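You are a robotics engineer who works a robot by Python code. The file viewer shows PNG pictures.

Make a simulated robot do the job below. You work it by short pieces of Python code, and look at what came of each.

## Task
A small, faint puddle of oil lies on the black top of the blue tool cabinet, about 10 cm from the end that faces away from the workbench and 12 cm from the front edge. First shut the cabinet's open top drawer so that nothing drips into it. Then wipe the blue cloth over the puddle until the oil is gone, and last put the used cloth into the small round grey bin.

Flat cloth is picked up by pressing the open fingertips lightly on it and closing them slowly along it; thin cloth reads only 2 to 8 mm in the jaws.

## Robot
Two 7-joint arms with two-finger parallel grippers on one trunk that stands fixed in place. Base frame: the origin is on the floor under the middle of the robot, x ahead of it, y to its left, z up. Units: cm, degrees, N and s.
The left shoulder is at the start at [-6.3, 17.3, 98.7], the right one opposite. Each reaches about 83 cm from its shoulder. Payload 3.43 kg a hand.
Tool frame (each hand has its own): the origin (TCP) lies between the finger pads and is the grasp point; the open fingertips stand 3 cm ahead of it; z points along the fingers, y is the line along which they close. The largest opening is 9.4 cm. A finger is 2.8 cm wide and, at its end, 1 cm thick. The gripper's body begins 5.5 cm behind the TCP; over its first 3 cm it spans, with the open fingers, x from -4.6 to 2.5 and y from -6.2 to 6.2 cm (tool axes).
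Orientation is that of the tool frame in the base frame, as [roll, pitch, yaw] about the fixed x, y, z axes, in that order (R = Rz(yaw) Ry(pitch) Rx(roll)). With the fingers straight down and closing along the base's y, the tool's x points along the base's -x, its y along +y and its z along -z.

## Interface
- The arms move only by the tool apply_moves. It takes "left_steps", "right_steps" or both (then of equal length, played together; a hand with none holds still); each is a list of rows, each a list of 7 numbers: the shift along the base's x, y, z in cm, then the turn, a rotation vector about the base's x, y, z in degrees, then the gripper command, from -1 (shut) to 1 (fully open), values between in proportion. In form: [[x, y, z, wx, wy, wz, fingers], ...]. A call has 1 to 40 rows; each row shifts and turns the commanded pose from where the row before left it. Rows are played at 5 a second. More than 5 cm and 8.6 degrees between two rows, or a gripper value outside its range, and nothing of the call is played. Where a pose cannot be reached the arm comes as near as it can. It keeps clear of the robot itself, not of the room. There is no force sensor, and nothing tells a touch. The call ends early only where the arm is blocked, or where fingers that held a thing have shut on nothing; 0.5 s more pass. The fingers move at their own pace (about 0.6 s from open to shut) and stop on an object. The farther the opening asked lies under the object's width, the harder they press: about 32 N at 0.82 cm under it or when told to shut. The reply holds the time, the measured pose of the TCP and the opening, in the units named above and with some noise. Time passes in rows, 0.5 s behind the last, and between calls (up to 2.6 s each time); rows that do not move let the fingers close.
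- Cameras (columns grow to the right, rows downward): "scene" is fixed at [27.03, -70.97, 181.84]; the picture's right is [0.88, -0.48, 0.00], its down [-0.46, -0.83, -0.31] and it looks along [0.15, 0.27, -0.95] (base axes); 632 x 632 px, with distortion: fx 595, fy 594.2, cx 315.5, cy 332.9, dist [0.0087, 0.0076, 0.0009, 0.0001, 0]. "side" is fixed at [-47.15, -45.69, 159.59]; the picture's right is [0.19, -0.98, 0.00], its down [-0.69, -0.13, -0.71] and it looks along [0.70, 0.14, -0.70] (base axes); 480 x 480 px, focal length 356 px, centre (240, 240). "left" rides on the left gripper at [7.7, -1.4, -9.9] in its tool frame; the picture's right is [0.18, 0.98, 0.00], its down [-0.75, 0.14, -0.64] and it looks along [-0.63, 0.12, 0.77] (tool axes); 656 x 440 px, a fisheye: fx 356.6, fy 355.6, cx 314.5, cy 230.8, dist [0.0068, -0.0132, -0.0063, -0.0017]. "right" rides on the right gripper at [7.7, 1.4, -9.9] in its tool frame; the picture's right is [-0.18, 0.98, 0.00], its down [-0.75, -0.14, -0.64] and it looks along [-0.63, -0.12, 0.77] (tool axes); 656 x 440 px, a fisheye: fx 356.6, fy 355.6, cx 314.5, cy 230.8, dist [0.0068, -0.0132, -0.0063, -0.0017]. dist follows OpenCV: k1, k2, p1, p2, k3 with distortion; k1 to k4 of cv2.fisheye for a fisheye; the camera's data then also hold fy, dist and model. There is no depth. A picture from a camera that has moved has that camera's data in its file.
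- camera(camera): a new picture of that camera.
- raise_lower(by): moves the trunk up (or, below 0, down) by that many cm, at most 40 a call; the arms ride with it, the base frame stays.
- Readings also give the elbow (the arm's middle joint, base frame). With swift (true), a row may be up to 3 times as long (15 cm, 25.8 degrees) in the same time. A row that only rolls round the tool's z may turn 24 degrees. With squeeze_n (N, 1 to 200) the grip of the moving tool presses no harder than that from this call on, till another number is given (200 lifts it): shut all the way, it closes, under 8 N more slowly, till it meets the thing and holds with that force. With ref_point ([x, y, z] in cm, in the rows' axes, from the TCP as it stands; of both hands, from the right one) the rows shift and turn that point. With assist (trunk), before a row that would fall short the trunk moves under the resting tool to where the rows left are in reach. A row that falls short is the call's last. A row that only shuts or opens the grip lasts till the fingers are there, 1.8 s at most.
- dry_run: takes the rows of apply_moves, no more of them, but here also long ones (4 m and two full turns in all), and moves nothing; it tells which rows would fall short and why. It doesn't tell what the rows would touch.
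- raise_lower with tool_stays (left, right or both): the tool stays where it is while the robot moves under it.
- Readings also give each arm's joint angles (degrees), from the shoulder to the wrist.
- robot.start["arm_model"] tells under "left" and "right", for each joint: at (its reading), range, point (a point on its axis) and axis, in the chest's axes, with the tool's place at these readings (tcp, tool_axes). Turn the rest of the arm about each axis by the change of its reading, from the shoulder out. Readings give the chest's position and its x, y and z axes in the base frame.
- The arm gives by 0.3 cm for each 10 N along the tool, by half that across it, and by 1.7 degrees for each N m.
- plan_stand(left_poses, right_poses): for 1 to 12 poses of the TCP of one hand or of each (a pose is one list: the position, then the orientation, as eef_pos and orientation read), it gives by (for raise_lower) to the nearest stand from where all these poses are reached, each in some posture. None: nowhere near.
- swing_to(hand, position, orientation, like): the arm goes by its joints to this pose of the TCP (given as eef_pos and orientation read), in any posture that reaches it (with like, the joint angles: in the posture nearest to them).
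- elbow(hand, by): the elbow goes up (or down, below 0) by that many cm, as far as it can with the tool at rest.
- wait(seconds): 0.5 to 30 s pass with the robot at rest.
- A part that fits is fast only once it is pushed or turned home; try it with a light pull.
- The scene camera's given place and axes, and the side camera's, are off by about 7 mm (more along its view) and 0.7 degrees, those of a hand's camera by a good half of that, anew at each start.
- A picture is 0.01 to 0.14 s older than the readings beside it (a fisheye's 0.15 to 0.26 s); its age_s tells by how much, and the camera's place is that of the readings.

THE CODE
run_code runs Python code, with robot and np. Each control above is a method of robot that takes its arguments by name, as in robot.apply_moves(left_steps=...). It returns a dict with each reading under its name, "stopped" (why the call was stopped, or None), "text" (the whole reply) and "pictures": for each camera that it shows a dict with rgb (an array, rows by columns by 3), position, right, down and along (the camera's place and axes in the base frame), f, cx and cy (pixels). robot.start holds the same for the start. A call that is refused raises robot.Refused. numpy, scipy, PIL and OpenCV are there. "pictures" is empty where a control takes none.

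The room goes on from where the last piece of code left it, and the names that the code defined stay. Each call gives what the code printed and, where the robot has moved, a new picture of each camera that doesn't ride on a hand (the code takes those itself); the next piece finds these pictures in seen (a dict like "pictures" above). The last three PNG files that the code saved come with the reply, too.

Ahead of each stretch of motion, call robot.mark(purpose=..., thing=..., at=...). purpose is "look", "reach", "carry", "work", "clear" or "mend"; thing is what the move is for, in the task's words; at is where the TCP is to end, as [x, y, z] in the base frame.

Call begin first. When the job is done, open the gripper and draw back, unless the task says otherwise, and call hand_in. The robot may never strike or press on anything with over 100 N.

Request:
begin()

```text
The code runs in /workdir/runs/start0.
time_s: 0.0
left_eef_pos: [29.65, -2.32, 112.33]
left_orientation: [-179.9, 0.0, -180.0]
left_width: 9.4
left_joint angles: [-45.5, 19.4, 1.5, 75.6, -20.6, 93.4, 45.6]
left_elbow: [8.07, 17.89, 127.82]
right_eef_pos: [28.64, -31.96, 120.81]
right_orientation: [-179.9, 0.0, 180.0]
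right_width: 9.38
right_joint angles: [0.8, 0.3, 6.0, 61.2, -21.9, 109.5, -5.3]
right_elbow: [1.84, -28.13, 128.06]
trunk travel left (down, up): [-26.5, 7.0]
chest position: [-9.23, -0.05, 99.23]
chest axes: [[0.988, -0.0002, -0.1543], [0.0002, 1.0, 0.0], [0.1543, 0.0, 0.988]]
at 0 s; pictures: scene, side
```

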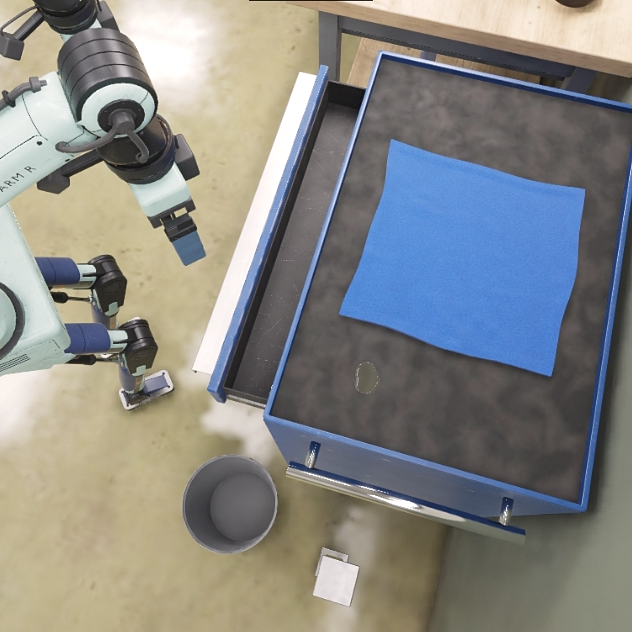

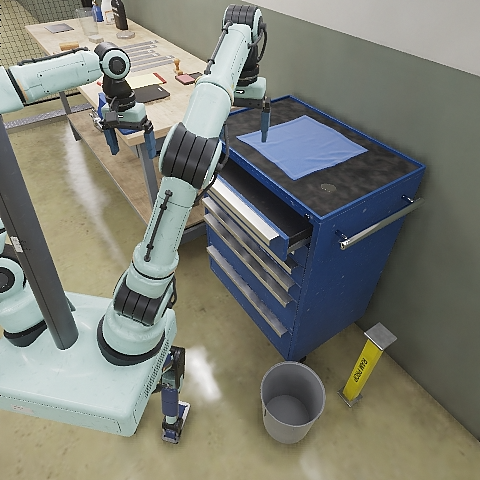

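```python
from PIL import Image
import cv2, os
print(robot.start.keys())
P={}
for c in ['scene','side','left','right']:
    r=robot.camera(camera=c)
    P[c]=r['pictures'][c]
    print(c,{k:v for k,v in P[c].items() if k!='rgb'})
    Image.fromarray(P[c]['rgb']).save(f'{c}0.png')
print(robot.start['arm_model'])
print(r['text'])
```

```text
dict_keys(['stopped', 'text', 'time_s', 'left_eef_pos', 'left_orientation', 'left_width', 'left_joint angles', 'left_elbow', 'right_eef_pos', 'right_orientation', 'right_width', 'right_joint angles', 'right_elbow', 'trunk travel left (down, up)', 'chest position', 'chest axes', 'pictures', 'arm_model'])
scene {'position': array([ 27.03, -70.97, 181.84]), 'right': array([ 0.8763, -0.4817,  0.    ]), 'down': array([-0.4584, -0.8338, -0.3076]), 'along': array([ 0.1482,  0.2695, -0.9515]), 'f': 595.0, 'cx': 315.5, 'cy': 332.9, 'fy': 594.2, 'dist': array([0.0087, 0.0076, 0.0009, 0.0001, 0.    ]), 'model': 'radial', 'age_s': 0.09}
side {'position': array([-47.15, -45.69, 159.59]), 'right': array([ 0.1899, -0.9818,  0.    ]), 'down': array([-0.6887, -0.1332, -0.7127]), 'along': array([ 0.6997,  0.1354, -0.7015]), 'f': 355.5, 'cx': 240.0, 'cy': 240.0, 'age_s': 0.104}
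left {'position': array([ 22.02,  -3.76, 122.36]), 'right': array([-1.847e-01,  9.828e-01, -2.000e-04]), 'down': array([0.7537, 0.1417, 0.6417]), 'along': array([ 0.6306,  0.1184, -0.767 ]), 'f': 356.6, 'cx': 314.5, 'cy': 230.8, 'fy': 355.6, 'dist': array([ 0.0068, -0.0132, -0.0063, -0.0017]), 'model': 'fisheye', 'age_s': 0.22}
right {'position': array([ 21.03, -30.55, 130.67]), 'right': array([ 1.868e-01,  9.824e-01, -2.000e-04]), 'down': array([ 0.7526, -0.143 ,  0.6428]), 'along': array([ 0.6315, -0.1201, -0.766 ]), 'f': 356.6, 'cx': 314.5, 'cy': 230.8, 'fy': 355.6, 'dist': array([ 0.0068, -0.0132, -0.0063, -0.0017]), 'model': 'fisheye', 'age_s': 0.183}
{'left': {'at': [-45.49, 19.41, 1.48, 75.63, -20.65, 93.44, 45.62], 'range': [[-129.0, 129.0], [-84.0, 118.0], [-147.0, 147.0], [2.0, 147.0], [-164.0, 164.0], [-115.0, 115.0], [-172.0, 172.0]], 'point': [[3.0, 11.92, -14.85], [3.0, 17.34, 0.0], [5.25, 18.32, 9.36], [12.79, 17.89, 30.92], [19.51, 12.11, 35.9], [33.27, -2.33, 39.28], [34.35, -2.33, 32.37]], 'axis': [[0.0, 0.3429, 0.9394], [0.7131, 0.6586, -0.2404], [-0.233, -0.1008, -0.9673], [0.7299, 0.6391, -0.2424], [-0.6804, 0.7136, -0.1671], [0.7063, 0.6993, 0.1102], [-0.1543, 0.0002, 0.988]], 'slides': [False, False, False, False, False, False, False], 'tcp': [36.44, -2.33, 19.03], 'tool_axes': [[-0.988, 0.0002, -0.1543], [0.0003, 1.0, -0.0001], [0.1543, -0.0002, -0.988]]}, 'right': {'at': [0.76, 0.33, 6.04, 61.23, -21.93, 109.51, -5.31], 'range': [[-129.0, 129.0], [-84.0, 118.0], [-147.0, 147.0], [2.0, 147.0], [-164.0, 164.0], [-115.0, 115.0], [-172.0, 172.0]], 'point': [[3.0, -11.92, -14.85], [3.0, -17.34, 0.0], [3.06, -20.66, 9.09], [6.72, -28.09, 30.38], [13.38, -30.14, 37.78], [31.1, -31.91, 47.39], [32.18, -31.91, 40.48]], 'axis': [[0.0, 0.3429, -0.9394], [0.0133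, 0.9393, 0.3429], [0.0058, -0.343, 0.9393], [-0.0919, 0.9352, 0.342], [0.8756, -0.0876, 0.475], [0.0918, 0.9957, 0.0144], [0.1545, 0.0, -0.988]], 'slides': [False, False, False, False, False, False, False], 'tcp': [34.26, -31.91, 27.14], 'tool_axes': [[-0.988, 0.0004, -0.1545], [0.0004, 1.0, 0.0001], [0.1545, 0.0, -0.988]]}}
taken
at 0 s; pictures: side0.png, left0.png, right0.png
```

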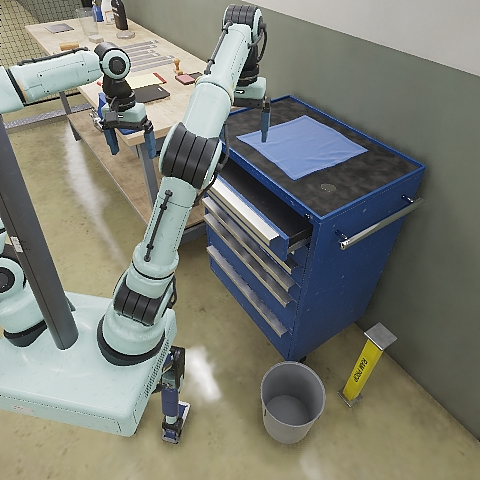

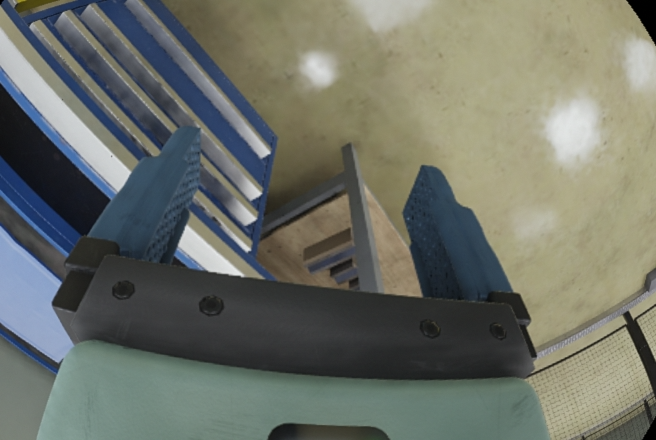

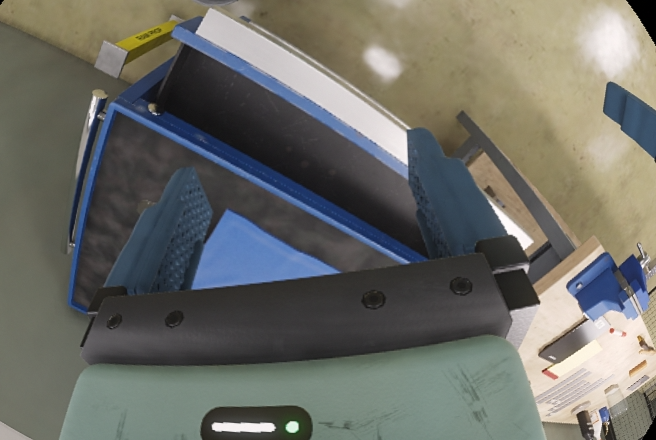

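```python
def ray(p,u,v):
    K=np.array([[p['f'],0,p['cx']],[0,p.get('fy',p['f']),p['cy']],[0,0,1.]])
    pt=np.array([[[u,v]]],float)
    if p.get('model')=='fisheye':
        x,y=cv2.fisheye.undistortPoints(pt,K,np.array(p['dist'],float))[0,0]
    elif 'dist' in p:
        x,y=cv2.undistortPoints(pt,K,np.array(p['dist'],float))[0,0]
    else:
        x,y=(u-p['cx'])/p['f'],(v-p['cy'])/p['f']
    d=x*np.array(p['right'])+y*np.array(p['down'])+np.array(p['along'])
    return np.array(p['position'],float),d/np.linalg.norm(d)
def proj(p,X):
    X=np.atleast_2d(np.array(X,float))-np.array(p['position'])
    c=np.stack([X@np.array(p['right']),X@np.array(p['down']),X@np.array(p['along'])],1)
    K=np.array([[p['f'],0,p['cx']],[0,p.get('fy',p['f']),p['cy']],[0,0,1.]])
    if p.get('model')=='fisheye':
        return cv2.fisheye.projectPoints(c[None],np.zeros(3),np.zeros(3),K,np.array(p['dist'],float))[0][0]
    return cv2.projectPoints(c,np.zeros(3),np.zeros(3),K,np.array(p.get('dist',np.zeros(5)),float))[0][:,0]
def tri(*obs):
    A=np.zeros((3,3));b=np.zeros(3);rs=[]
    for p,u,v in obs:
        o,d=ray(p,u,v);M=np.eye(3)-np.outer(d,d);A+=M;b+=M@o;rs.append((o,M))
    X=np.linalg.solve(A,b)
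    return X.round(2),[round(float(np.linalg.norm(M@(X-o))),2) for o,M in rs]
def onz(p,u,v,z):
    o,d=ray(p,u,v);return (o+d*(z-o[2])/d[2]).round(2)
def crop(p,x0,y0,x1,y1,s,name,step=20,gain=1.0):
    im=p['rgb'][y0:y1,x0:x1]
    im=np.clip(im.astype(float)*gain,0,255).astype(np.uint8)
    im=cv2.resize(im,None,fx=s,fy=s,interpolation=cv2.INTER_CUBIC).copy()
    for x in range((x0//step+1)*step,x1,step):
        X=int((x-x0+.5)*s);cv2.line(im,(X,0),(X,8),(255,0,0),1);cv2.putText(im,str(x),(X-12,20),0,0.4,(255,0,0),1)
        for y in range((y0//step+1)*step,y1,step):
            cv2.circle(im,(X,int((y-y0+.5)*s)),1,(255,0,0),-1)
    for y in range((y0//step+1)*step,y1,step):
        Y=int((y-y0+.5)*s);cv2.line(im,(0,Y),(8,Y),(255,0,0),1);cv2.putText(im,str(y),(10,Y+4),0,0.4,(255,0,0),1)
    Image.fromarray(im).save(name)
crop(P['side'],190,80,440,300,4,'a.png')
crop(P['scene'],170,300,420,570,4,'b.png')
crop(P['right'],50,0,330,330,3,'c.png')
```

```text
at 0 s; pictures: a.png, b.png, c.png
```

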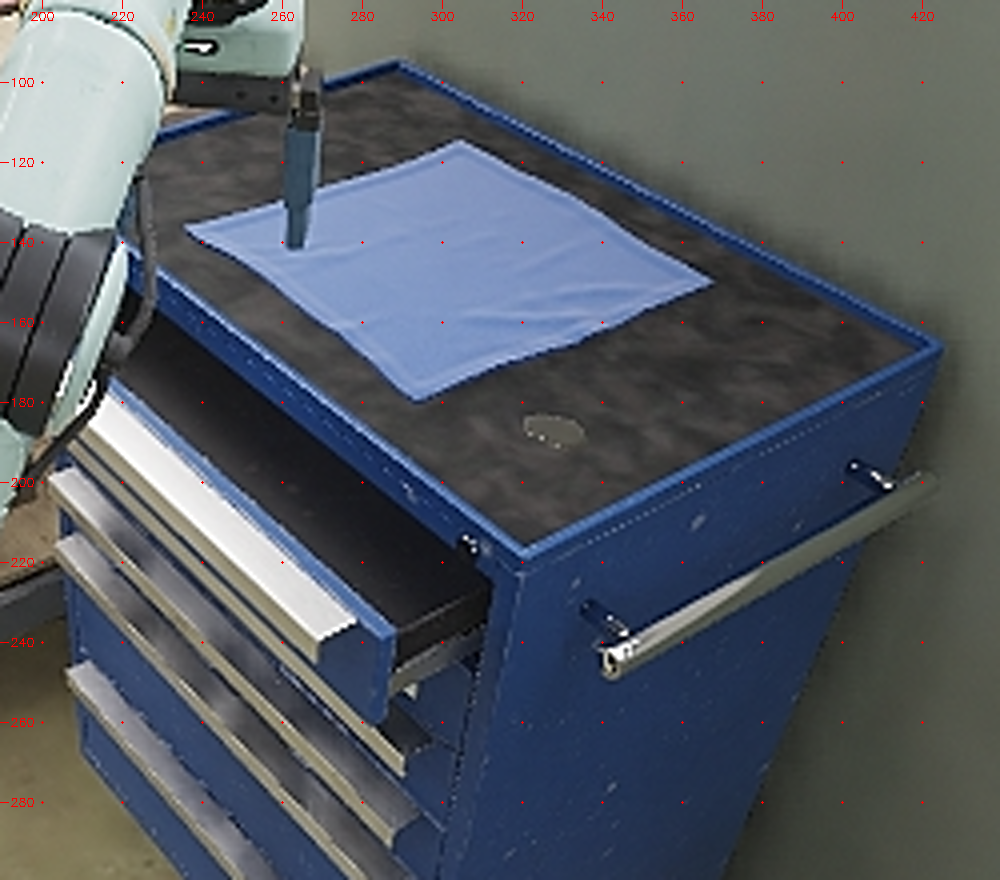

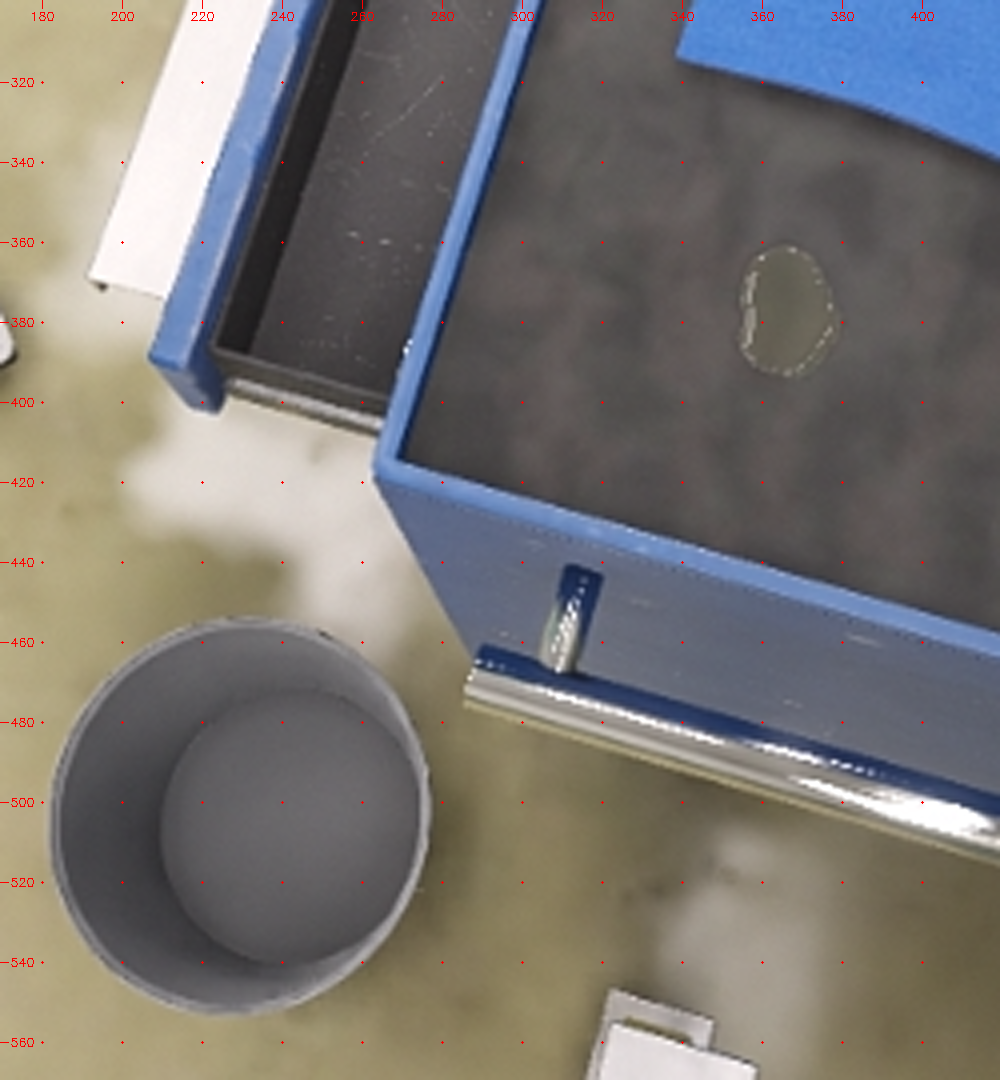

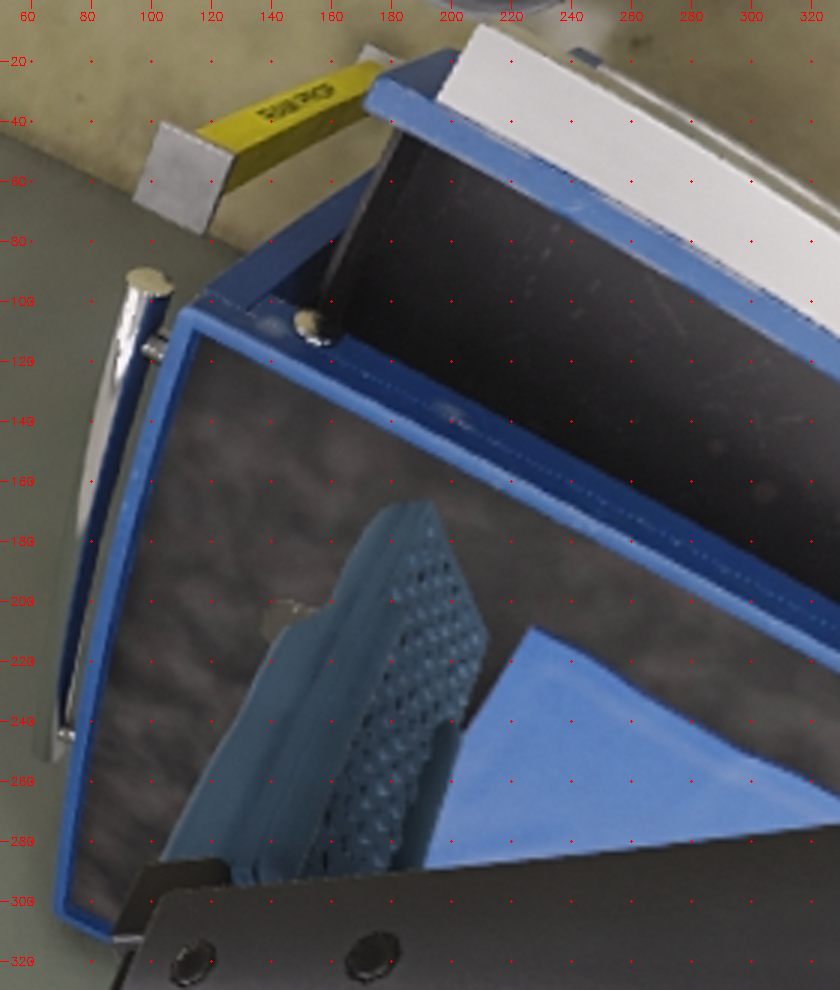

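```python
crop(P['scene'],280,30,480,230,5,'a.png')
crop(P['scene'],460,160,632,560,3,'b.png')
crop(P['side'],230,300,410,460,5,'c.png')
```

```text
at 0 s; pictures: a.png, b.png, c.png
```

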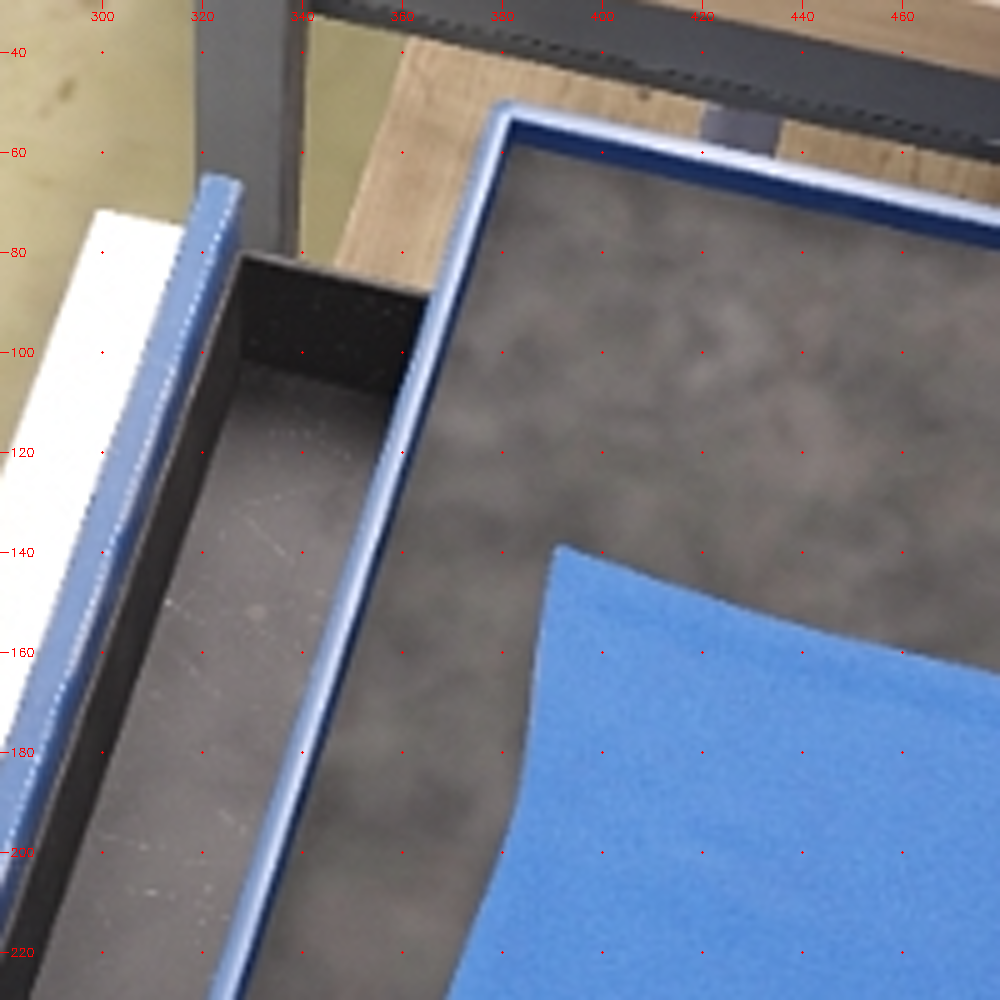

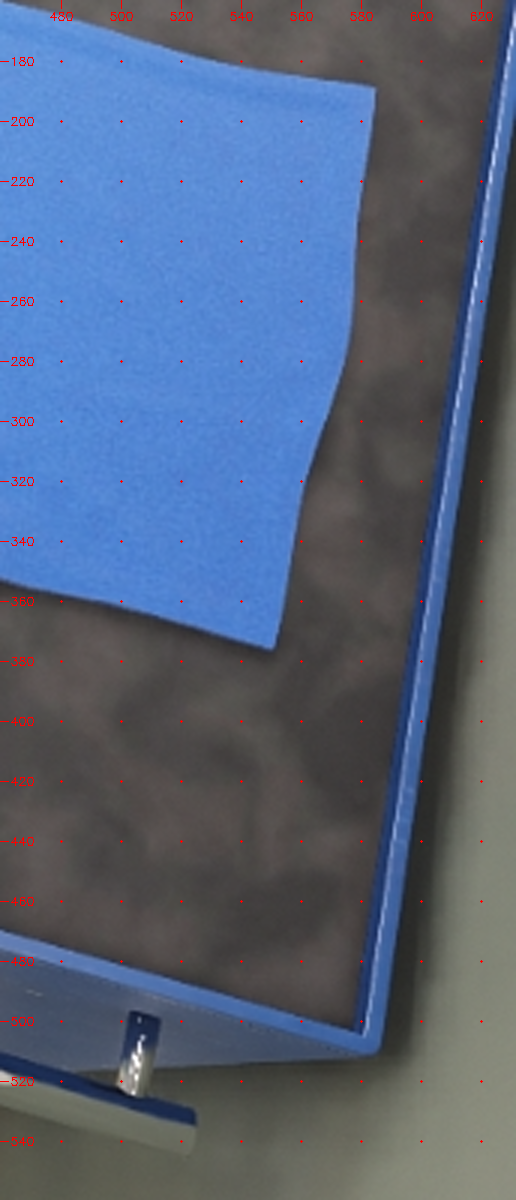

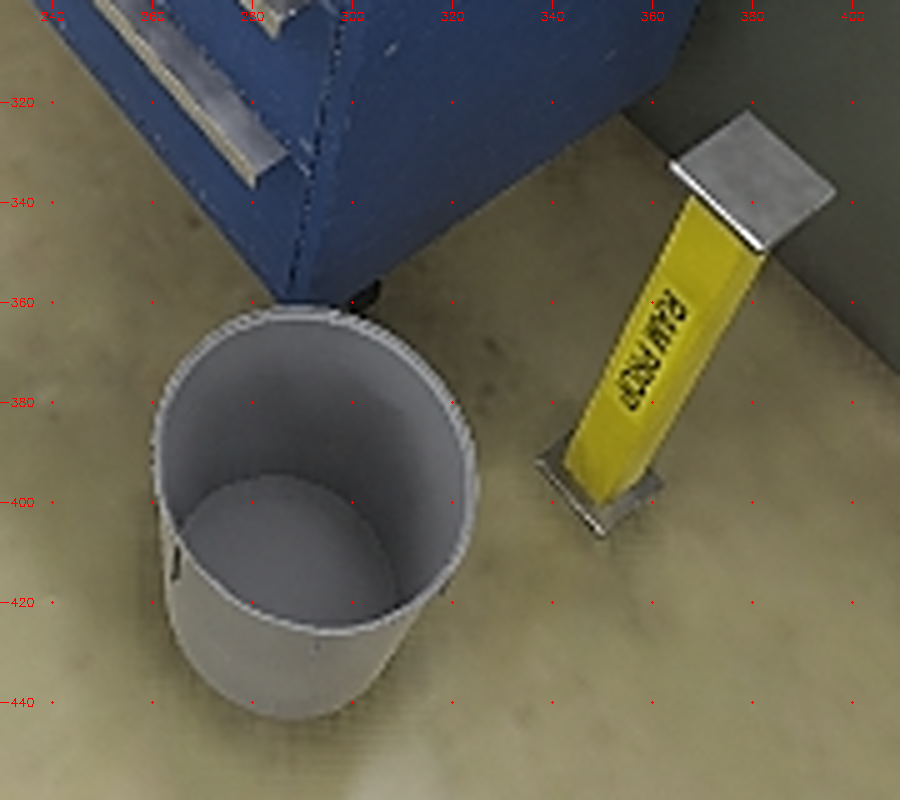

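```python
S,D,Rr,L=P['scene'],P['side'],P['right'],P['left']
pts={
'top near front':[(S,266,416.5),(D,320.5,217.5),(Rr,113,106)],
'top near back':[(S,583,507),(D,423,166),(Rr,70,304)],
'cloth near front':[(S,339,314),(D,293.5,179.5),(Rr,227,208.5)],
'cloth near back':[(S,551,375.5),(D,367.5,150)],
'cloth far back':[(S,584.5,188.5),(D,304.5,114.5)],
'cloth far front':[(S,391,138.5),(D,235.5,137)],
'puddle':[(S,366,377),(D,328,187)],
'drawer near top outer':[(S,206.5,388.5),(D,285.5,238.5),(Rr,175,26.5)],
'handle near outer':[(S,191.5,369),(D,268.5,240),(Rr,210,7)],
'handle near inner':[(S,210,374),(D,278.5,235),(Rr,195,33)],
'prop':[(S,322,555.5),(D,363.5,332),(Rr,128,51)],
}
for k,v in pts.items():
    print(k,tri(*v), tri(*v[:2]) if len(v)>2 else '', tri(v[0],v[2]) if len(v)>2 else '', tri(v[1],v[2]) if len(v)>2 else '')
for z in [20,24,28,32]:
    a=np.array([onz(S,u,v,z) for u,v in [(182,503),(277.5,500),(233,454),(227,553),(195,470),(264,535)]])
    b=np.array([onz(D,u,v,z) for u,v in [(260,390),(325,396),(290,360.5),(296,426.5),(270,414),(313,370.5)]])
    def circ(a):
        A=np.c_[2*a[:,:2],np.ones(len(a))];s=np.linalg.lstsq(A,(a[:,:2]**2).sum(1),rcond=None)[0];return s[:2].round(1),round(np.sqrt(s[2]+s[0]**2+s[1]**2),1)
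    print(z,circ(a),circ(b))
print(onz(S,243,506,0.5))
```

```text
top near front (array([ 27.78, -53.9 ,  96.81]), [0.64, 0.74, 0.36]) (array([ 28.13, -53.83,  96.49]), [0.65, 0.65]) (array([ 27.77, -54.45,  96.16]), [0.2, 0.2]) (array([ 27.19, -53.23,  97.69]), [0.17, 0.17])
top near back (array([ 59.79, -85.79,  96.49]), [0.87, 1.12, 1.01]) (array([ 60.82, -85.82,  96.  ]), [0.8, 0.8]) (array([ 60.09, -86.87,  95.75]), [0.62, 0.62]) (array([ 57.23, -83.64,  97.97]), [0.22, 0.22])
cloth near front (array([ 44.53, -45.4 ,  96.35]), [0.59, 0.87, 0.73]) (array([ 45.19, -45.11,  95.95]), [0.59, 0.59]) (array([ 44.72, -45.88,  95.68]), [0.43, 0.43]) (array([ 42.43, -44.72,  98.27]), [0.17, 0.17])
cloth near back (array([ 68.09, -68.67,  95.69]), [0.59, 0.59])   
cloth far back (array([ 91.71, -45.46,  95.46]), [0.42, 0.42])   
cloth far front (array([ 68.65, -21.84,  95.51]), [0.27, 0.27])   
puddle (array([ 43.88, -55.65,  95.58]), [0.57, 0.57])   
drawer near top outer (array([ 21.92, -45.28,  93.17]), [0.39, 0.57, 0.26]) (array([ 22.12, -45.12,  92.82]), [0.44, 0.44]) (array([ 21.91, -45.61,  92.93]), [0.12, 0.12]) (array([ 21.67, -44.99,  93.69]), [0.32, 0.32])
handle near outer (array([ 21.12, -41.08,  92.54]), [0.51, 0.8, 0.4]) (array([ 21.39, -40.8 ,  92.03]), [0.6, 0.6]) (array([ 21.12, -41.51,  92.26]), [0.17, 0.17]) (array([ 20.79, -40.77,  93.21]), [0.5, 0.5])
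handle near inner (array([ 23.34, -43.37,  92.82]), [0.4, 0.67, 0.35]) (array([ 23.56, -43.14,  92.37]), [0.48, 0.48]) (array([ 23.36, -43.75,  92.7 ]), [0.12, 0.12]) (array([ 23.04, -43.1 ,  93.38]), [0.43, 0.43])
prop (array([ 24.9 , -76.05,  50.51]), [0.88, 0.84, 0.76]) (array([ 25.57, -76.18,  49.61]), [0.7, 0.7]) (array([ 24.77, -76.93,  48.91]), [0.57, 0.57]) (array([ 24.01, -74.87,  52.4 ]), [0.13, 0.13])
20 (array([ 10.1, -55. ]), np.float64(12.4)) (array([ 13.2, -54.8]), np.float64(12.6))
24 (array([ 10.5, -55.4]), np.float64(12.1)) (array([ 11.5, -54.6]), np.float64(12.3))
28 (array([ 11. , -55.8]), np.float64(11.8)) (array([  9.8, -54.3]), np.float64(11.9))
32 (array([ 11.4, -56.2]), np.float64(11.5)) (array([  8., -54.]), np.float64(11.6))
[ 11.05 -56.05   0.5 ]
at 0 s; pictures: none, as the robot has not moved
```

```python
crop(P['scene'],140,180,230,280,10,'a.png',step=10)
crop(P['side'],90,90,290,170,6,'b.png',step=10)
crop(P['right'],440,60,656,300,4,'c.png')
for nm,t in [('R',np.array([28.64,-31.96,117.81])),('L',np.array([29.65,-2.32,109.33]))]:
    for s in (-1,1):
        X=t+[0,s*5.2,0]
        print(nm,s,[ (c,proj(P[c],X).round(1)) for c in P])
```

```text
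R -1 [('scene', array([[189.5, 254.8]])), ('side', array([[265.6, 139.7]])), ('left', array([[-131.1,  196. ]])), ('right', array([[201.7, 195.4]]))]
R 1 [('scene', array([[153.5, 187.3]])), ('side', array([[222.4, 135.6]])), ('left', array([[-126. ,  208.9]])), ('right', array([[436.9, 157.7]]))]
L -1 [('scene', array([[120.7, 114.1]])), ('side', array([[153.6, 156.4]])), ('left', array([[194.4, 157. ]])), ('right', array([[621.1,  98.1]]))]
L 1 [('scene', array([[93.1, 62.9]])), ('side', array([[116.9, 152.4]])), ('left', array([[427.3, 194.1]])), ('right', array([[680.1, 103.7]]))]
at 0 s; pictures: a.png, b.png, c.png
```

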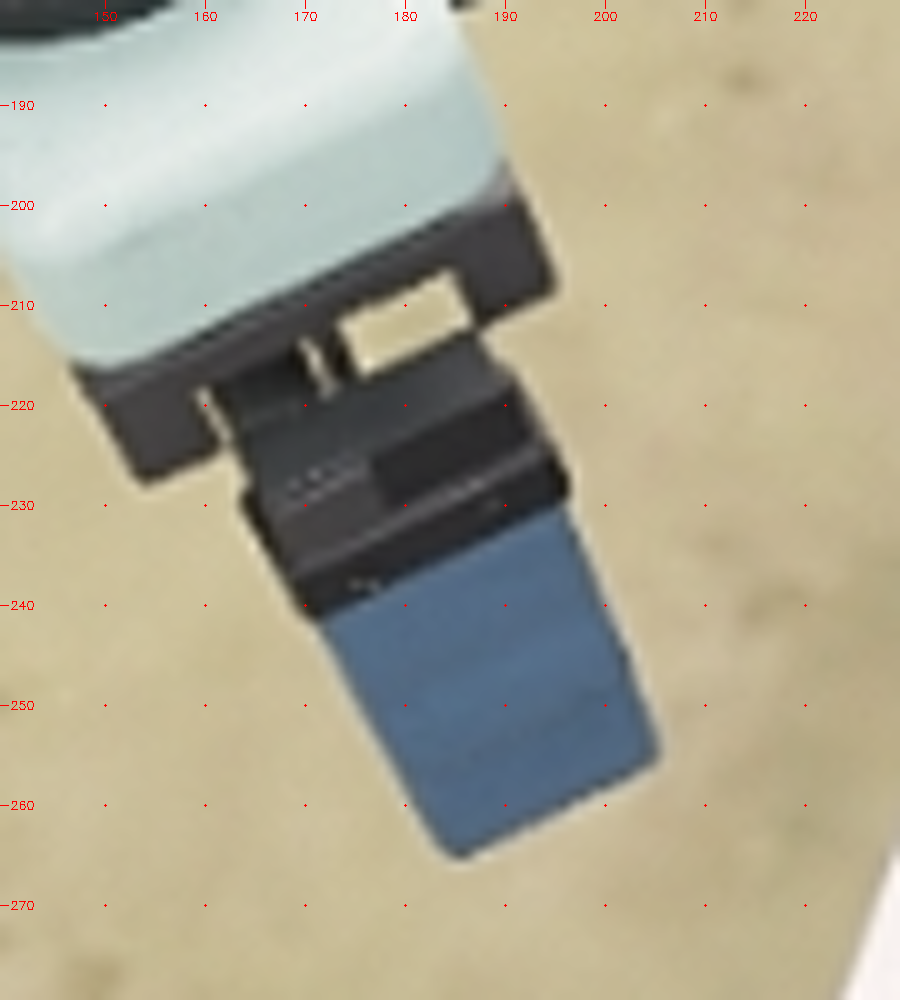

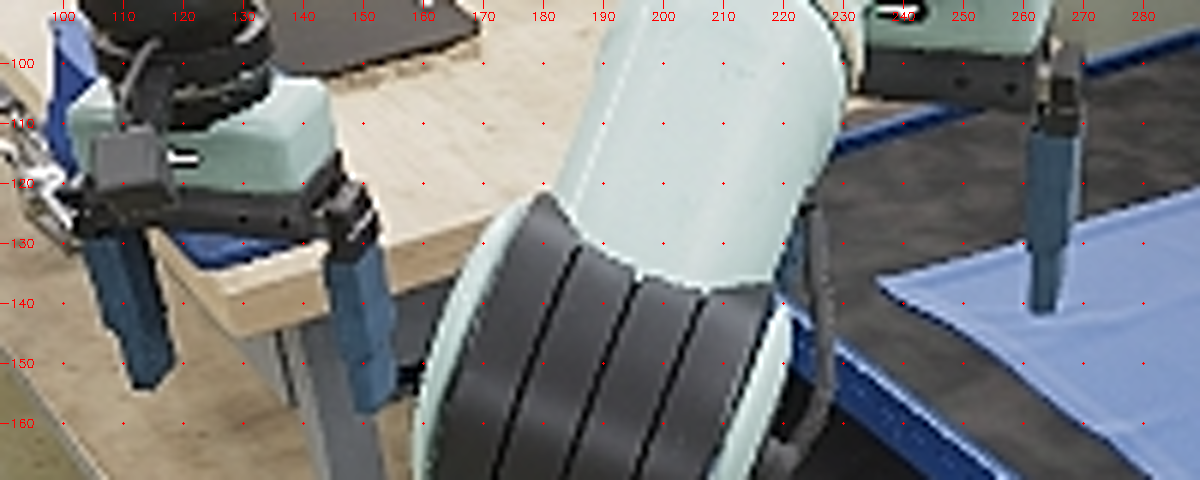

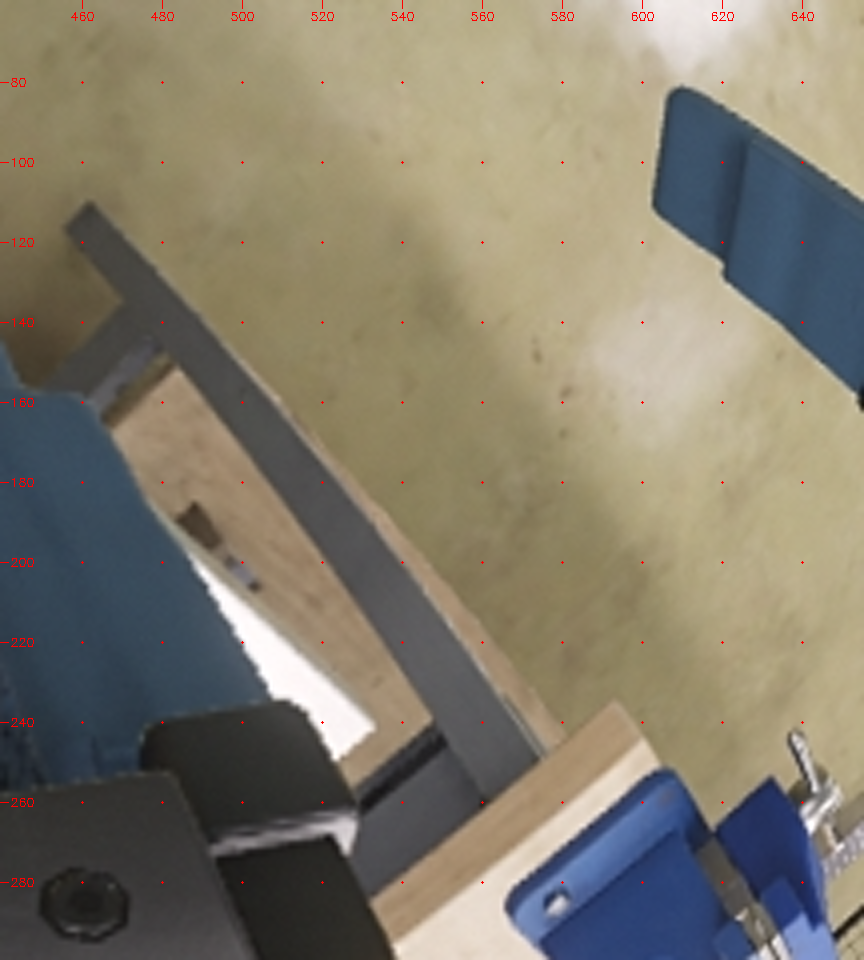

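```python
from scipy.optimize import least_squares
from scipy.spatial.transform import Rotation as Rot
def corr(p,d):
    q=dict(p);B=np.array([p['right'],p['down'],p['along']]).T
    q['position']=np.array(p['position'])+B@d[:3]
    B2=B@Rot.from_rotvec(np.radians(d[3:])).as_matrix()
    q['right'],q['down'],q['along']=B2.T
    return q
obs={
'tnf':[('scene',S,266,416.5),('side',D,320.5,217.5),('right',Rr,113,106)],
'tnb':[('scene',S,583,507),('side',D,423,166),('right',Rr,70,304)],
'cnf':[('scene',S,339,314),('side',D,293.5,179.5),('right',Rr,227,208.5)],
'cnb':[('scene',S,551,375.5),('side',D,367.5,150)],
'cfb':[('scene',S,584.5,188.5),('side',D,304.5,114.5)],
'cff':[('scene',S,391,138.5),('side',D,235.5,137)],
'pud':[('scene',S,366,377),('side',D,328,187)],
'dno':[('scene',S,206.5,388.5),('side',D,285.5,238.5),('right',Rr,175,26.5)],
'hno':[('scene',S,191.5,369),('side',D,268.5,240),('right',Rr,210,7)],
'hni':[('scene',S,210,374),('side',D,278.5,235),('right',Rr,195,33)],
'hfo':[('scene',S,299,71.5),('right',Rr,533,241.5)],
'p1':[('scene',S,322,555.5),('side',D,363.5,332),('right',Rr,128,51)],
'p2':[('scene',S,358.5,566),('side',D,379,321.7),('right',Rr,117.5,78)],
'pb':[('scene',S,322,547),('side',D,336.5,391.5)],
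}
known=[('scene',S,195.2,260.5,[28.64,-37.6,117.85]),
('side',D,263.3,141.7,[27.3,-37.16,117.85]),
('side',D,151.3,158,[28.3,-7.52,109.37]),
('side',D,113.7,154,[28.3,2.88,109.37]),
('right',Rr,604.7,97,[29.65,-8.0,109.37]),
('right',Rr,193,166.5,[27.3,-36.65,117.85]),
('right',Rr,212,211,[30.0,-36.65,117.85]),
('right',Rr,408,129,[27.3,-27.27,117.85]),
]
cams=['scene','side','right']
def BA(obs,known,extra=None):
    names=list(obs)
    x0=np.r_[np.zeros(18),np.concatenate([tri(*[(p,u,v) for c,p,u,v in obs[n]])[0] for n in names])]
    def res(x,verbose=False):
        d={c:x[6*i:6*i+6] for i,c in enumerate(cams)};X={n:x[18+3*i:21+3*i] for i,n in enumerate(names)}
        r=[]
        for c in cams:
            k=1 if c!='right' else .55
            r+=list(d[c]/(k*np.array([.5,.5,.8,.5,.5,.5])))
        for n in names:
            for c,p,u,v in obs[n]:
                e=proj(corr(p,d[c]),X[n])[0]-[u,v];r+=list(e/0.8)
                if verbose and np.abs(e).max()>1:print(n,c,e.round(1))
        for c,p,u,v,Y in known:
            e=proj(corr(p,d[c]),Y)[0]-[u,v];dist=np.linalg.norm(np.array(Y)-p['position'])
            r+=list(e/np.hypot(0.7,0.12*p['f']/dist))
            if verbose:print('known',c,e.round(1))
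        r+=[(X['tnf'][2]-X['tnb'][2])/.1]+[(X[n][2]-X['pud'][2]-.15)/.2 for n in ['cnf','cnb','cfb','cff']]+[(X['hno'][2]-X['hfo'][2])/.1,(X['pb'][2]-1)/.5]
        if extra: r+=extra(X)
        return np.array(r)
    s=least_squares(res,x0);res(s.x,True)
    cov=np.linalg.inv(s.jac.T@s.jac);sd=np.sqrt(np.diag(cov))
    d={c:s.x[6*i:6*i+6] for i,c in enumerate(cams)};X={n:s.x[18+3*i:21+3*i] for i,n in enumerate(names)}
    for c in cams:print(c,d[c].round(2))
    for i,n in enumerate(names):print(n,X[n].round(2),sd[18+3*i:21+3*i].round(2))
    return d,X
dc,X=BA(obs,known)
```

```text
known scene [-0.8 -0.6]
known side [-0.2 -0. ]
known side [-0.8  0.3]
known side [-0.1  0.4]
known right [1.  0.3]
known right [ 0.5 -0.3]
known right [1.2 1.7]
known right [-3.3  0.8]
scene [-0.2  -0.42  0.82 -0.12 -0.33  0.33]
side [ 0.03  0.2  -0.54 -0.06  0.2   0.14]
right [ 0.55  0.22 -0.8  -0.12  0.35 -0.15]
tnf [ 27.57 -53.82  96.76] [0.15 0.16 0.23]
tnb [ 59.37 -85.57  96.74] [0.3  0.33 0.24]
cnf [ 44.37 -45.27  96.33] [0.19 0.14 0.24]
cnb [ 66.64 -68.6   96.36] [0.34 0.27 0.3 ]
cfb [ 89.65 -45.88  96.35] [0.48 0.27 0.31]
cff [ 67.42 -22.45  96.3 ] [0.34 0.24 0.3 ]
pud [ 43.02 -55.68  96.18] [0.21 0.19 0.25]
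dno [ 21.71 -45.08  93.23] [0.14 0.13 0.25]
hno [ 20.89 -40.92  92.57] [0.14 0.12 0.25]
hni [ 23.15 -43.2   92.91] [0.14 0.13 0.26]
hfo [6.206e+01 7.000e-02 9.258e+01] [0.33 0.3  0.26]
p1 [ 24.5  -75.84  50.31] [0.3  0.32 0.56]
p2 [ 30.03 -81.34  50.27] [0.32 0.35 0.57]
pb [ 24.56 -76.02   0.88] [0.46 0.43 0.48]
at 0 s; pictures: none, as the robot has not moved
```

```python
Sc,Dc,Rc=corr(S,dc['scene']),corr(D,dc['side']),corr(Rr,dc['right'])
O=np.array([27.57,-53.82,0]);U=np.array([1,1,0])/2**.5;W=np.array([1,-1,0])/2**.5;Z=np.array([0,0,1.])
def cab(p):p=np.array(p)-O;return np.array([p@U,p@W,p[2]]).round(2)
def base(u,w,z):return O+u*U+w*W+z*Z
def onu(p,a,b,u):
    o,d=ray(p,a,b);t=(u-(o-O)@U)/(d@U);return cab(o+t*d)
for n in X:print(n,cab(X[n]))
print('far front',cab(onz(Sc,380.5,52,96.76)))
for nm,a,b in [('h1 top',268.5,240),('h1 bot',268.5,245),('h2 top',290.5,268.5),('h2 bot',290,273.5),('h2 in',297,265),('h3',288,286.5),('h5',280.5,334),('h5 in',287.5,329.5)]:
    print(nm,onu(Dc,a,b,4.4))
print('front bottom',onu(Dc,283,261,2.0), onu(Dc,288.5,237,2.0))
print('cab edge',onu(Dc,320,222,-.4),onu(Dc,290,358,-.4))
for z in [24,25,26,27,28]:
    a=np.array([onz(Sc,u,v,z) for u,v in [(182,503),(277.5,500),(233,454),(227,553),(195,470),(264,535)]])
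    b=np.array([onz(Dc,u,v,z) for u,v in [(260,390),(325,396),(290,360.5),(296,426.5),(270,414),(313,370.5)]])
    print(z,circ(a),circ(b))
print([cab(onz(Sc,u,v,96.15)) for u,v in [(367,361),(366,393),(354.5,383),(378,378)]])
poses=[list(base(26,-18,93))+[180,0,135],list(base(26,-5,93))+[180,0,135],list(base(30,19,99))+[180,0,135],list(base(9.6,12.2,99))+[180,0,135],[10.7,-55.3,42,180,0,135]]
print(robot.plan_stand(right_poses=poses[:4])['text'])
print(robot.plan_stand(right_poses=poses[4:])['text'])
crop(P['left'],0,0,330,330,3,'c.png')
```

```text
tnf [-0.   -0.   96.76]
tnb [3.000e-02 4.493e+01 9.674e+01]
cnf [17.92  5.83 96.33]
cnb [17.18 38.08 96.36]
cfb [49.51 38.28 96.35]
cff [50.36  5.99 96.3 ]
pud [ 9.61 12.24 96.18]
dno [  2.04 -10.32  93.23]
hno [  4.4  -13.84  92.57]
hni [  4.39 -10.63  92.91]
hfo [ 62.49 -13.72  92.58]
p1 [-17.74  13.41  50.31]
p2 [-17.72  21.2   50.27]
pb [-17.82  13.57   0.88]
far front [6.681e+01 2.000e-02 9.676e+01]
h1 top [  4.4  -14.09  92.61]
h1 bot [  4.4  -13.95  90.61]
h2 top [ 4.4  -4.   74.33]
h2 bot [ 4.4  -3.88 71.8 ]
h2 in [ 4.4  -1.29 74.27]
h3 [ 4.4  -3.88 65.05]
h5 [ 4.4  -3.98 34.89]
h5 in [ 4.4  -0.4  34.89]
front bottom [  2.   -10.06  83.87] [ 2.   -9.16 92.97]
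cab edge [-0.4  -0.47 95.81] [-0.4  -1.18 19.79]
24 (array([  9.6, -54.5]), np.float64(12.1)) (array([ 10.9, -55.1]), np.float64(12.3))
25 (array([  9.7, -54.6]), np.float64(12.0)) (array([ 10.5, -55. ]), np.float64(12.2))
26 (array([  9.8, -54.7]), np.float64(12.0)) (array([ 10., -55.]), np.float64(12.1))
27 (array([ 10. , -54.8]), np.float64(11.9)) (array([  9.6, -54.9]), np.float64(12.0))
28 (array([ 10.1, -54.9]), np.float64(11.8)) (array([  9.2, -54.8]), np.float64(11.9))
[array([12.01, 11.78, 96.15]), array([ 7.3 , 12.85, 96.15]), array([ 8.29, 10.86, 96.15]), array([ 9.95, 13.98, 96.15])]
by: None
by: -10.0
at 0 s; pictures: scene, side, c.png
```

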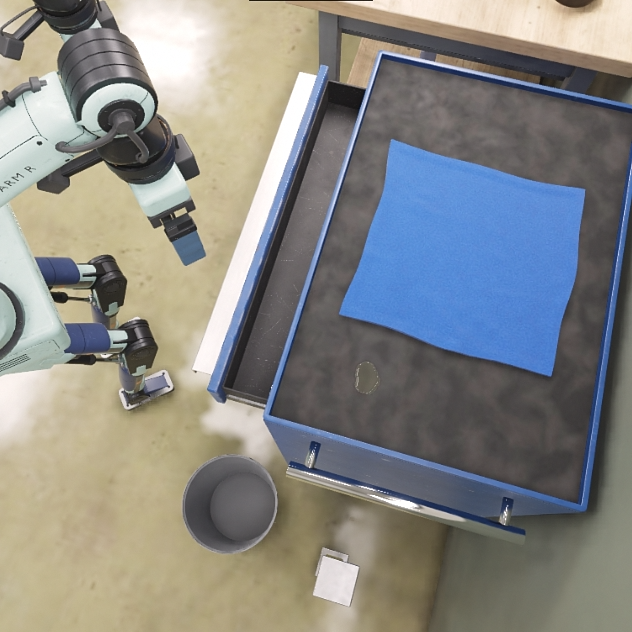

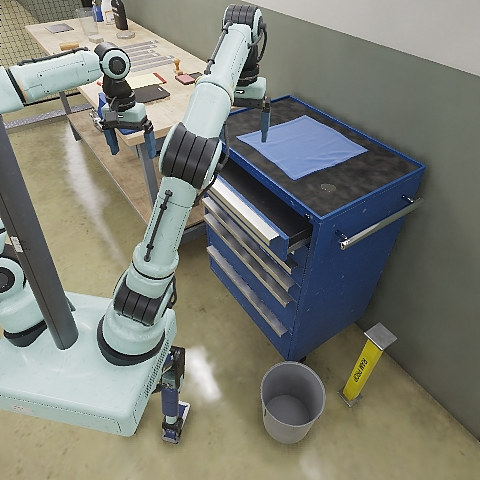

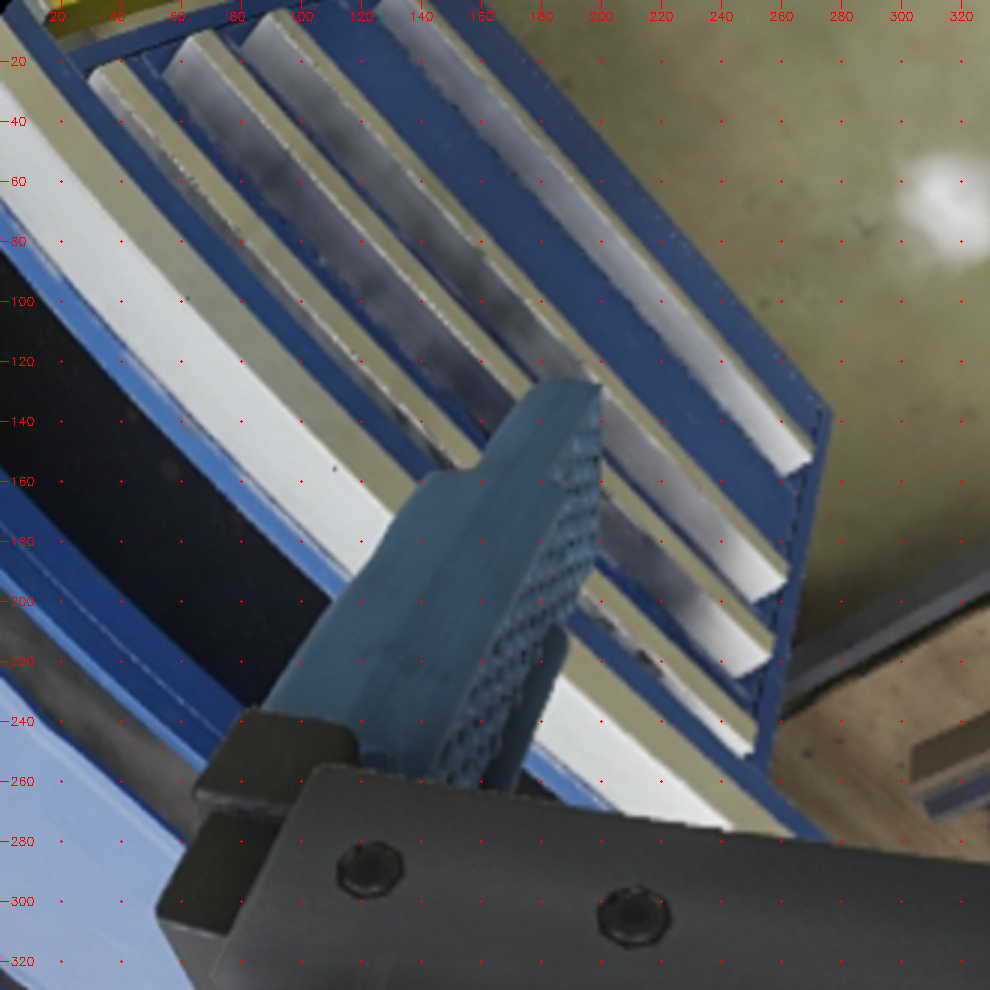

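```python
R0=Rot.from_euler('xyz',[180,0,180],degrees=True)
def ori(az,tilt,roll=0):
    # fingers lean outward by tilt toward azimuth az
    return Rot.from_euler('z',az,degrees=True)*Rot.from_euler('y',-tilt,degrees=True)*R0*Rot.from_euler('z',roll,degrees=True)
def eul(R):return [float(a) for a in R.as_euler('xyz',degrees=True)]
def ps(p,R,hand='right'):
    return robot.plan_stand(**{hand+'_poses':[[float(a) for a in p]+eul(R)]})['text']
for nm,p in [('pre',base(26,-18,93)),('shut',base(26,-5,93)),('cloth c',base(34,22,99)),('cloth 28,16',base(28,16,99)),('cloth 26,13',base(26,13,99)),('pud',base(9.6,12.2,99)),('pud+',base(9.6,17,99))]:
    print(nm,p.round(1),[(t,ps(p,ori(-45,t)),ps(p,ori(-28,t))) for t in (0,10,20,30,40)])
for z in (35,40,45,50,55):print(z,[(t,ps([10,-54.8,z],ori(-45,t))) for t in (0,15,30)])
```

```text
pre [ 33.2 -22.7  93. ] [(0, 'by: 0.0', 'by: 0.0'), (10, 'by: 0.0', 'by: 0.0'), (20, 'by: 0.0', 'by: 0.0'), (30, 'by: 0.0', 'by: 0.0'), (40, 'by: 0.0', 'by: 0.0')]
shut [ 42.4 -31.9  93. ] [(0, 'by: 0.0', 'by: 0.0'), (10, 'by: 0.0', 'by: 0.0'), (20, 'by: 0.0', 'by: 0.0'), (30, 'by: 0.0', 'by: 0.0'), (40, 'by: 0.0', 'by: 0.0')]
cloth c [ 67.2 -45.3  99. ] [(0, 'by: None', 'by: None'), (10, 'by: None', 'by: None'), (20, 'by: None', 'by: None'), (30, 'by: None', 'by: None'), (40, 'by: None', 'by: None')]
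cloth 28,16 [ 58.7 -45.3  99. ] [(0, 'by: None', 'by: None'), (10, 'by: None', 'by: None'), (20, 'by: None', 'by: None'), (30, 'by: None', 'by: None'), (40, 'by: None', 'by: None')]
cloth 26,13 [ 55.1 -44.6  99. ] [(0, 'by: None', 'by: None'), (10, 'by: None', 'by: None'), (20, 'by: None', 'by: None'), (30, 'by: None', 'by: None'), (40, 'by: 0.0', 'by: 0.0')]
pud [ 43.  -55.7  99. ] [(0, 'by: None', 'by: None'), (10, 'by: None', 'by: None'), (20, 'by: 0.0', 'by: 0.0'), (30, 'by: 0.0', 'by: 0.0'), (40, 'by: 0.0', 'by: 0.0')]
pud+ [ 46.4 -59.1  99. ] [(0, 'by: None', 'by: None'), (10, 'by: None', 'by: None'), (20, 'by: None', 'by: None'), (30, 'by: None', 'by: None'), (40, 'by: 0.0', 'by: 0.0')]
35 [(0, 'by: -20.0'), (15, 'by: -10.0'), (30, 'by: -10.0')]
40 [(0, 'by: -10.0'), (15, 'by: -10.0'), (30, 'by: -10.0')]
45 [(0, 'by: -10.0'), (15, 'by: 0.0'), (30, 'by: 0.0')]
50 [(0, 'by: 0.0'), (15, 'by: 0.0'), (30, 'by: 0.0')]
55 [(0, 'by: 0.0'), (15, 'by: 0.0'), (30, 'by: 0.0')]
at 0 s; pictures: scene, side
```

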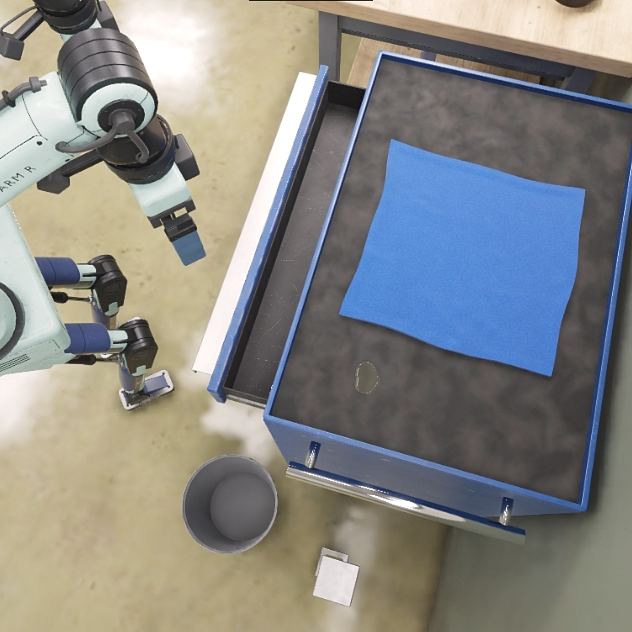

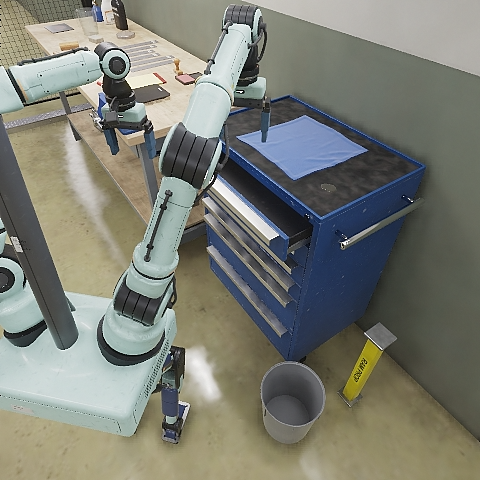

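```python
from scipy.interpolate import PchipInterpolator, CubicSpline
from scipy.spatial.transform import Slerp
cmd={'p':np.array(robot.start['right_eef_pos'],float),'R':Rot.from_euler('xyz',robot.start['right_orientation'],degrees=True),'g':1.0}
def path(way,R1,n,g=None,st=None,ease=True,rfrac=(0,1)):
    st=st or cmd
    Wp=np.array([st['p']]+[np.array(w,float) for w in way])
    s=np.r_[0,np.cumsum(np.linalg.norm(np.diff(Wp,axis=0),axis=1)+1e-6)];s/=s[-1]
    f=PchipInterpolator(s,Wp,axis=0)
    t=np.linspace(0,1,n+1)
    if ease:t=0.25*t+0.75*(1-np.cos(np.pi*t))/2
    pp=f(t);R1=R1 if R1 is not None else st['R']
    tr=np.clip((t-rfrac[0])/(rfrac[1]-rfrac[0]),0,1)
    RR=Slerp([0,1],Rot.concatenate([st['R'],R1]))(tr)
    g=st['g'] if g is None else g
    gg=np.linspace(st['g'],g,n+1)
    rows=[[float(a) for a in np.r_[pp[i+1]-pp[i],(RR[i+1]*RR[i].inv()).as_rotvec(degrees=True),gg[i+1]]] for i in range(n)]
    return rows,{'p':pp[-1],'R':R1,'g':g}
def report(r):
    p=np.array(r['right_eef_pos']);Rm=Rot.from_euler('xyz',r['right_orientation'],degrees=True);e=p-cmd['p']
    print('t',r['time_s'],'stop',r['stopped'],'cab',cab(p),'err uwz',np.array([e@U,e@W,e[2]]).round(2),'rot err',(Rm*cmd['R'].inv()).as_rotvec(degrees=True).round(1),'w',r['right_width'],'q',r['right_joint angles'],'elbow',r['right_elbow'],'chest',r['chest position'])
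def play(rows,st,**k):
    global last
    last=robot.apply_moves(right_steps=rows,**k);cmd.update(st);report(last);return last
Rp=ori(-45,10)
def chain(steps):
    st=dict(cmd);rows=[]
    for way,R,n in steps:
        r,st=path(way,R,n,st=st,ease=False);rows+=r
    return rows
for az,t,u,w in [(-35,30,26,12),(-35,30,27,14),(-30,30,28,15),(-30,35,28,16),(-30,40,29,18),(-35,20,26,12)]:
    Rg=ori(az,t)
    rows=chain([([base(26,-17.75,93.9)],Rp,6),([base(26,-5.75,93.9)],Rp,2),([base(26,-7,103)],Rp,2),([base(u,w,102)],Rg,5),([base(u,w,99.3)],Rg,1),([base(5,13.5,99.3)],Rg,5)])
    print(az,t,u,w,robot.dry_run(right_steps=rows)['text'])
```

```text
-35 30 26 12 every row is in reach
-35 30 27 14 every row is in reach
-30 30 28 15 right hand would fall short: row 15 (row 15: the arm is stretched; short by 1.6 cm and 2.0 degrees; another posture of the arm reaches the last pose; with assist the robot looks for a place from which the rows are in reach)
-30 35 28 16 every row is in reach
-30 40 29 18 right hand would fall short: row 15 (row 15: the arm is stretched; short by 0.9 cm and 1.0 degrees; another posture of the arm reaches the last pose; with assist the robot looks for a place from which the rows are in reach)
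-35 20 26 12 right hand would fall short: row 15, 16 (row 15: the arm is stretched; short by 1.9 cm and 1.0 degrees; another posture of the arm reaches the last pose; with assist the robot looks for a place from which the rows are in reach)
at 0 s; pictures: scene, side
```

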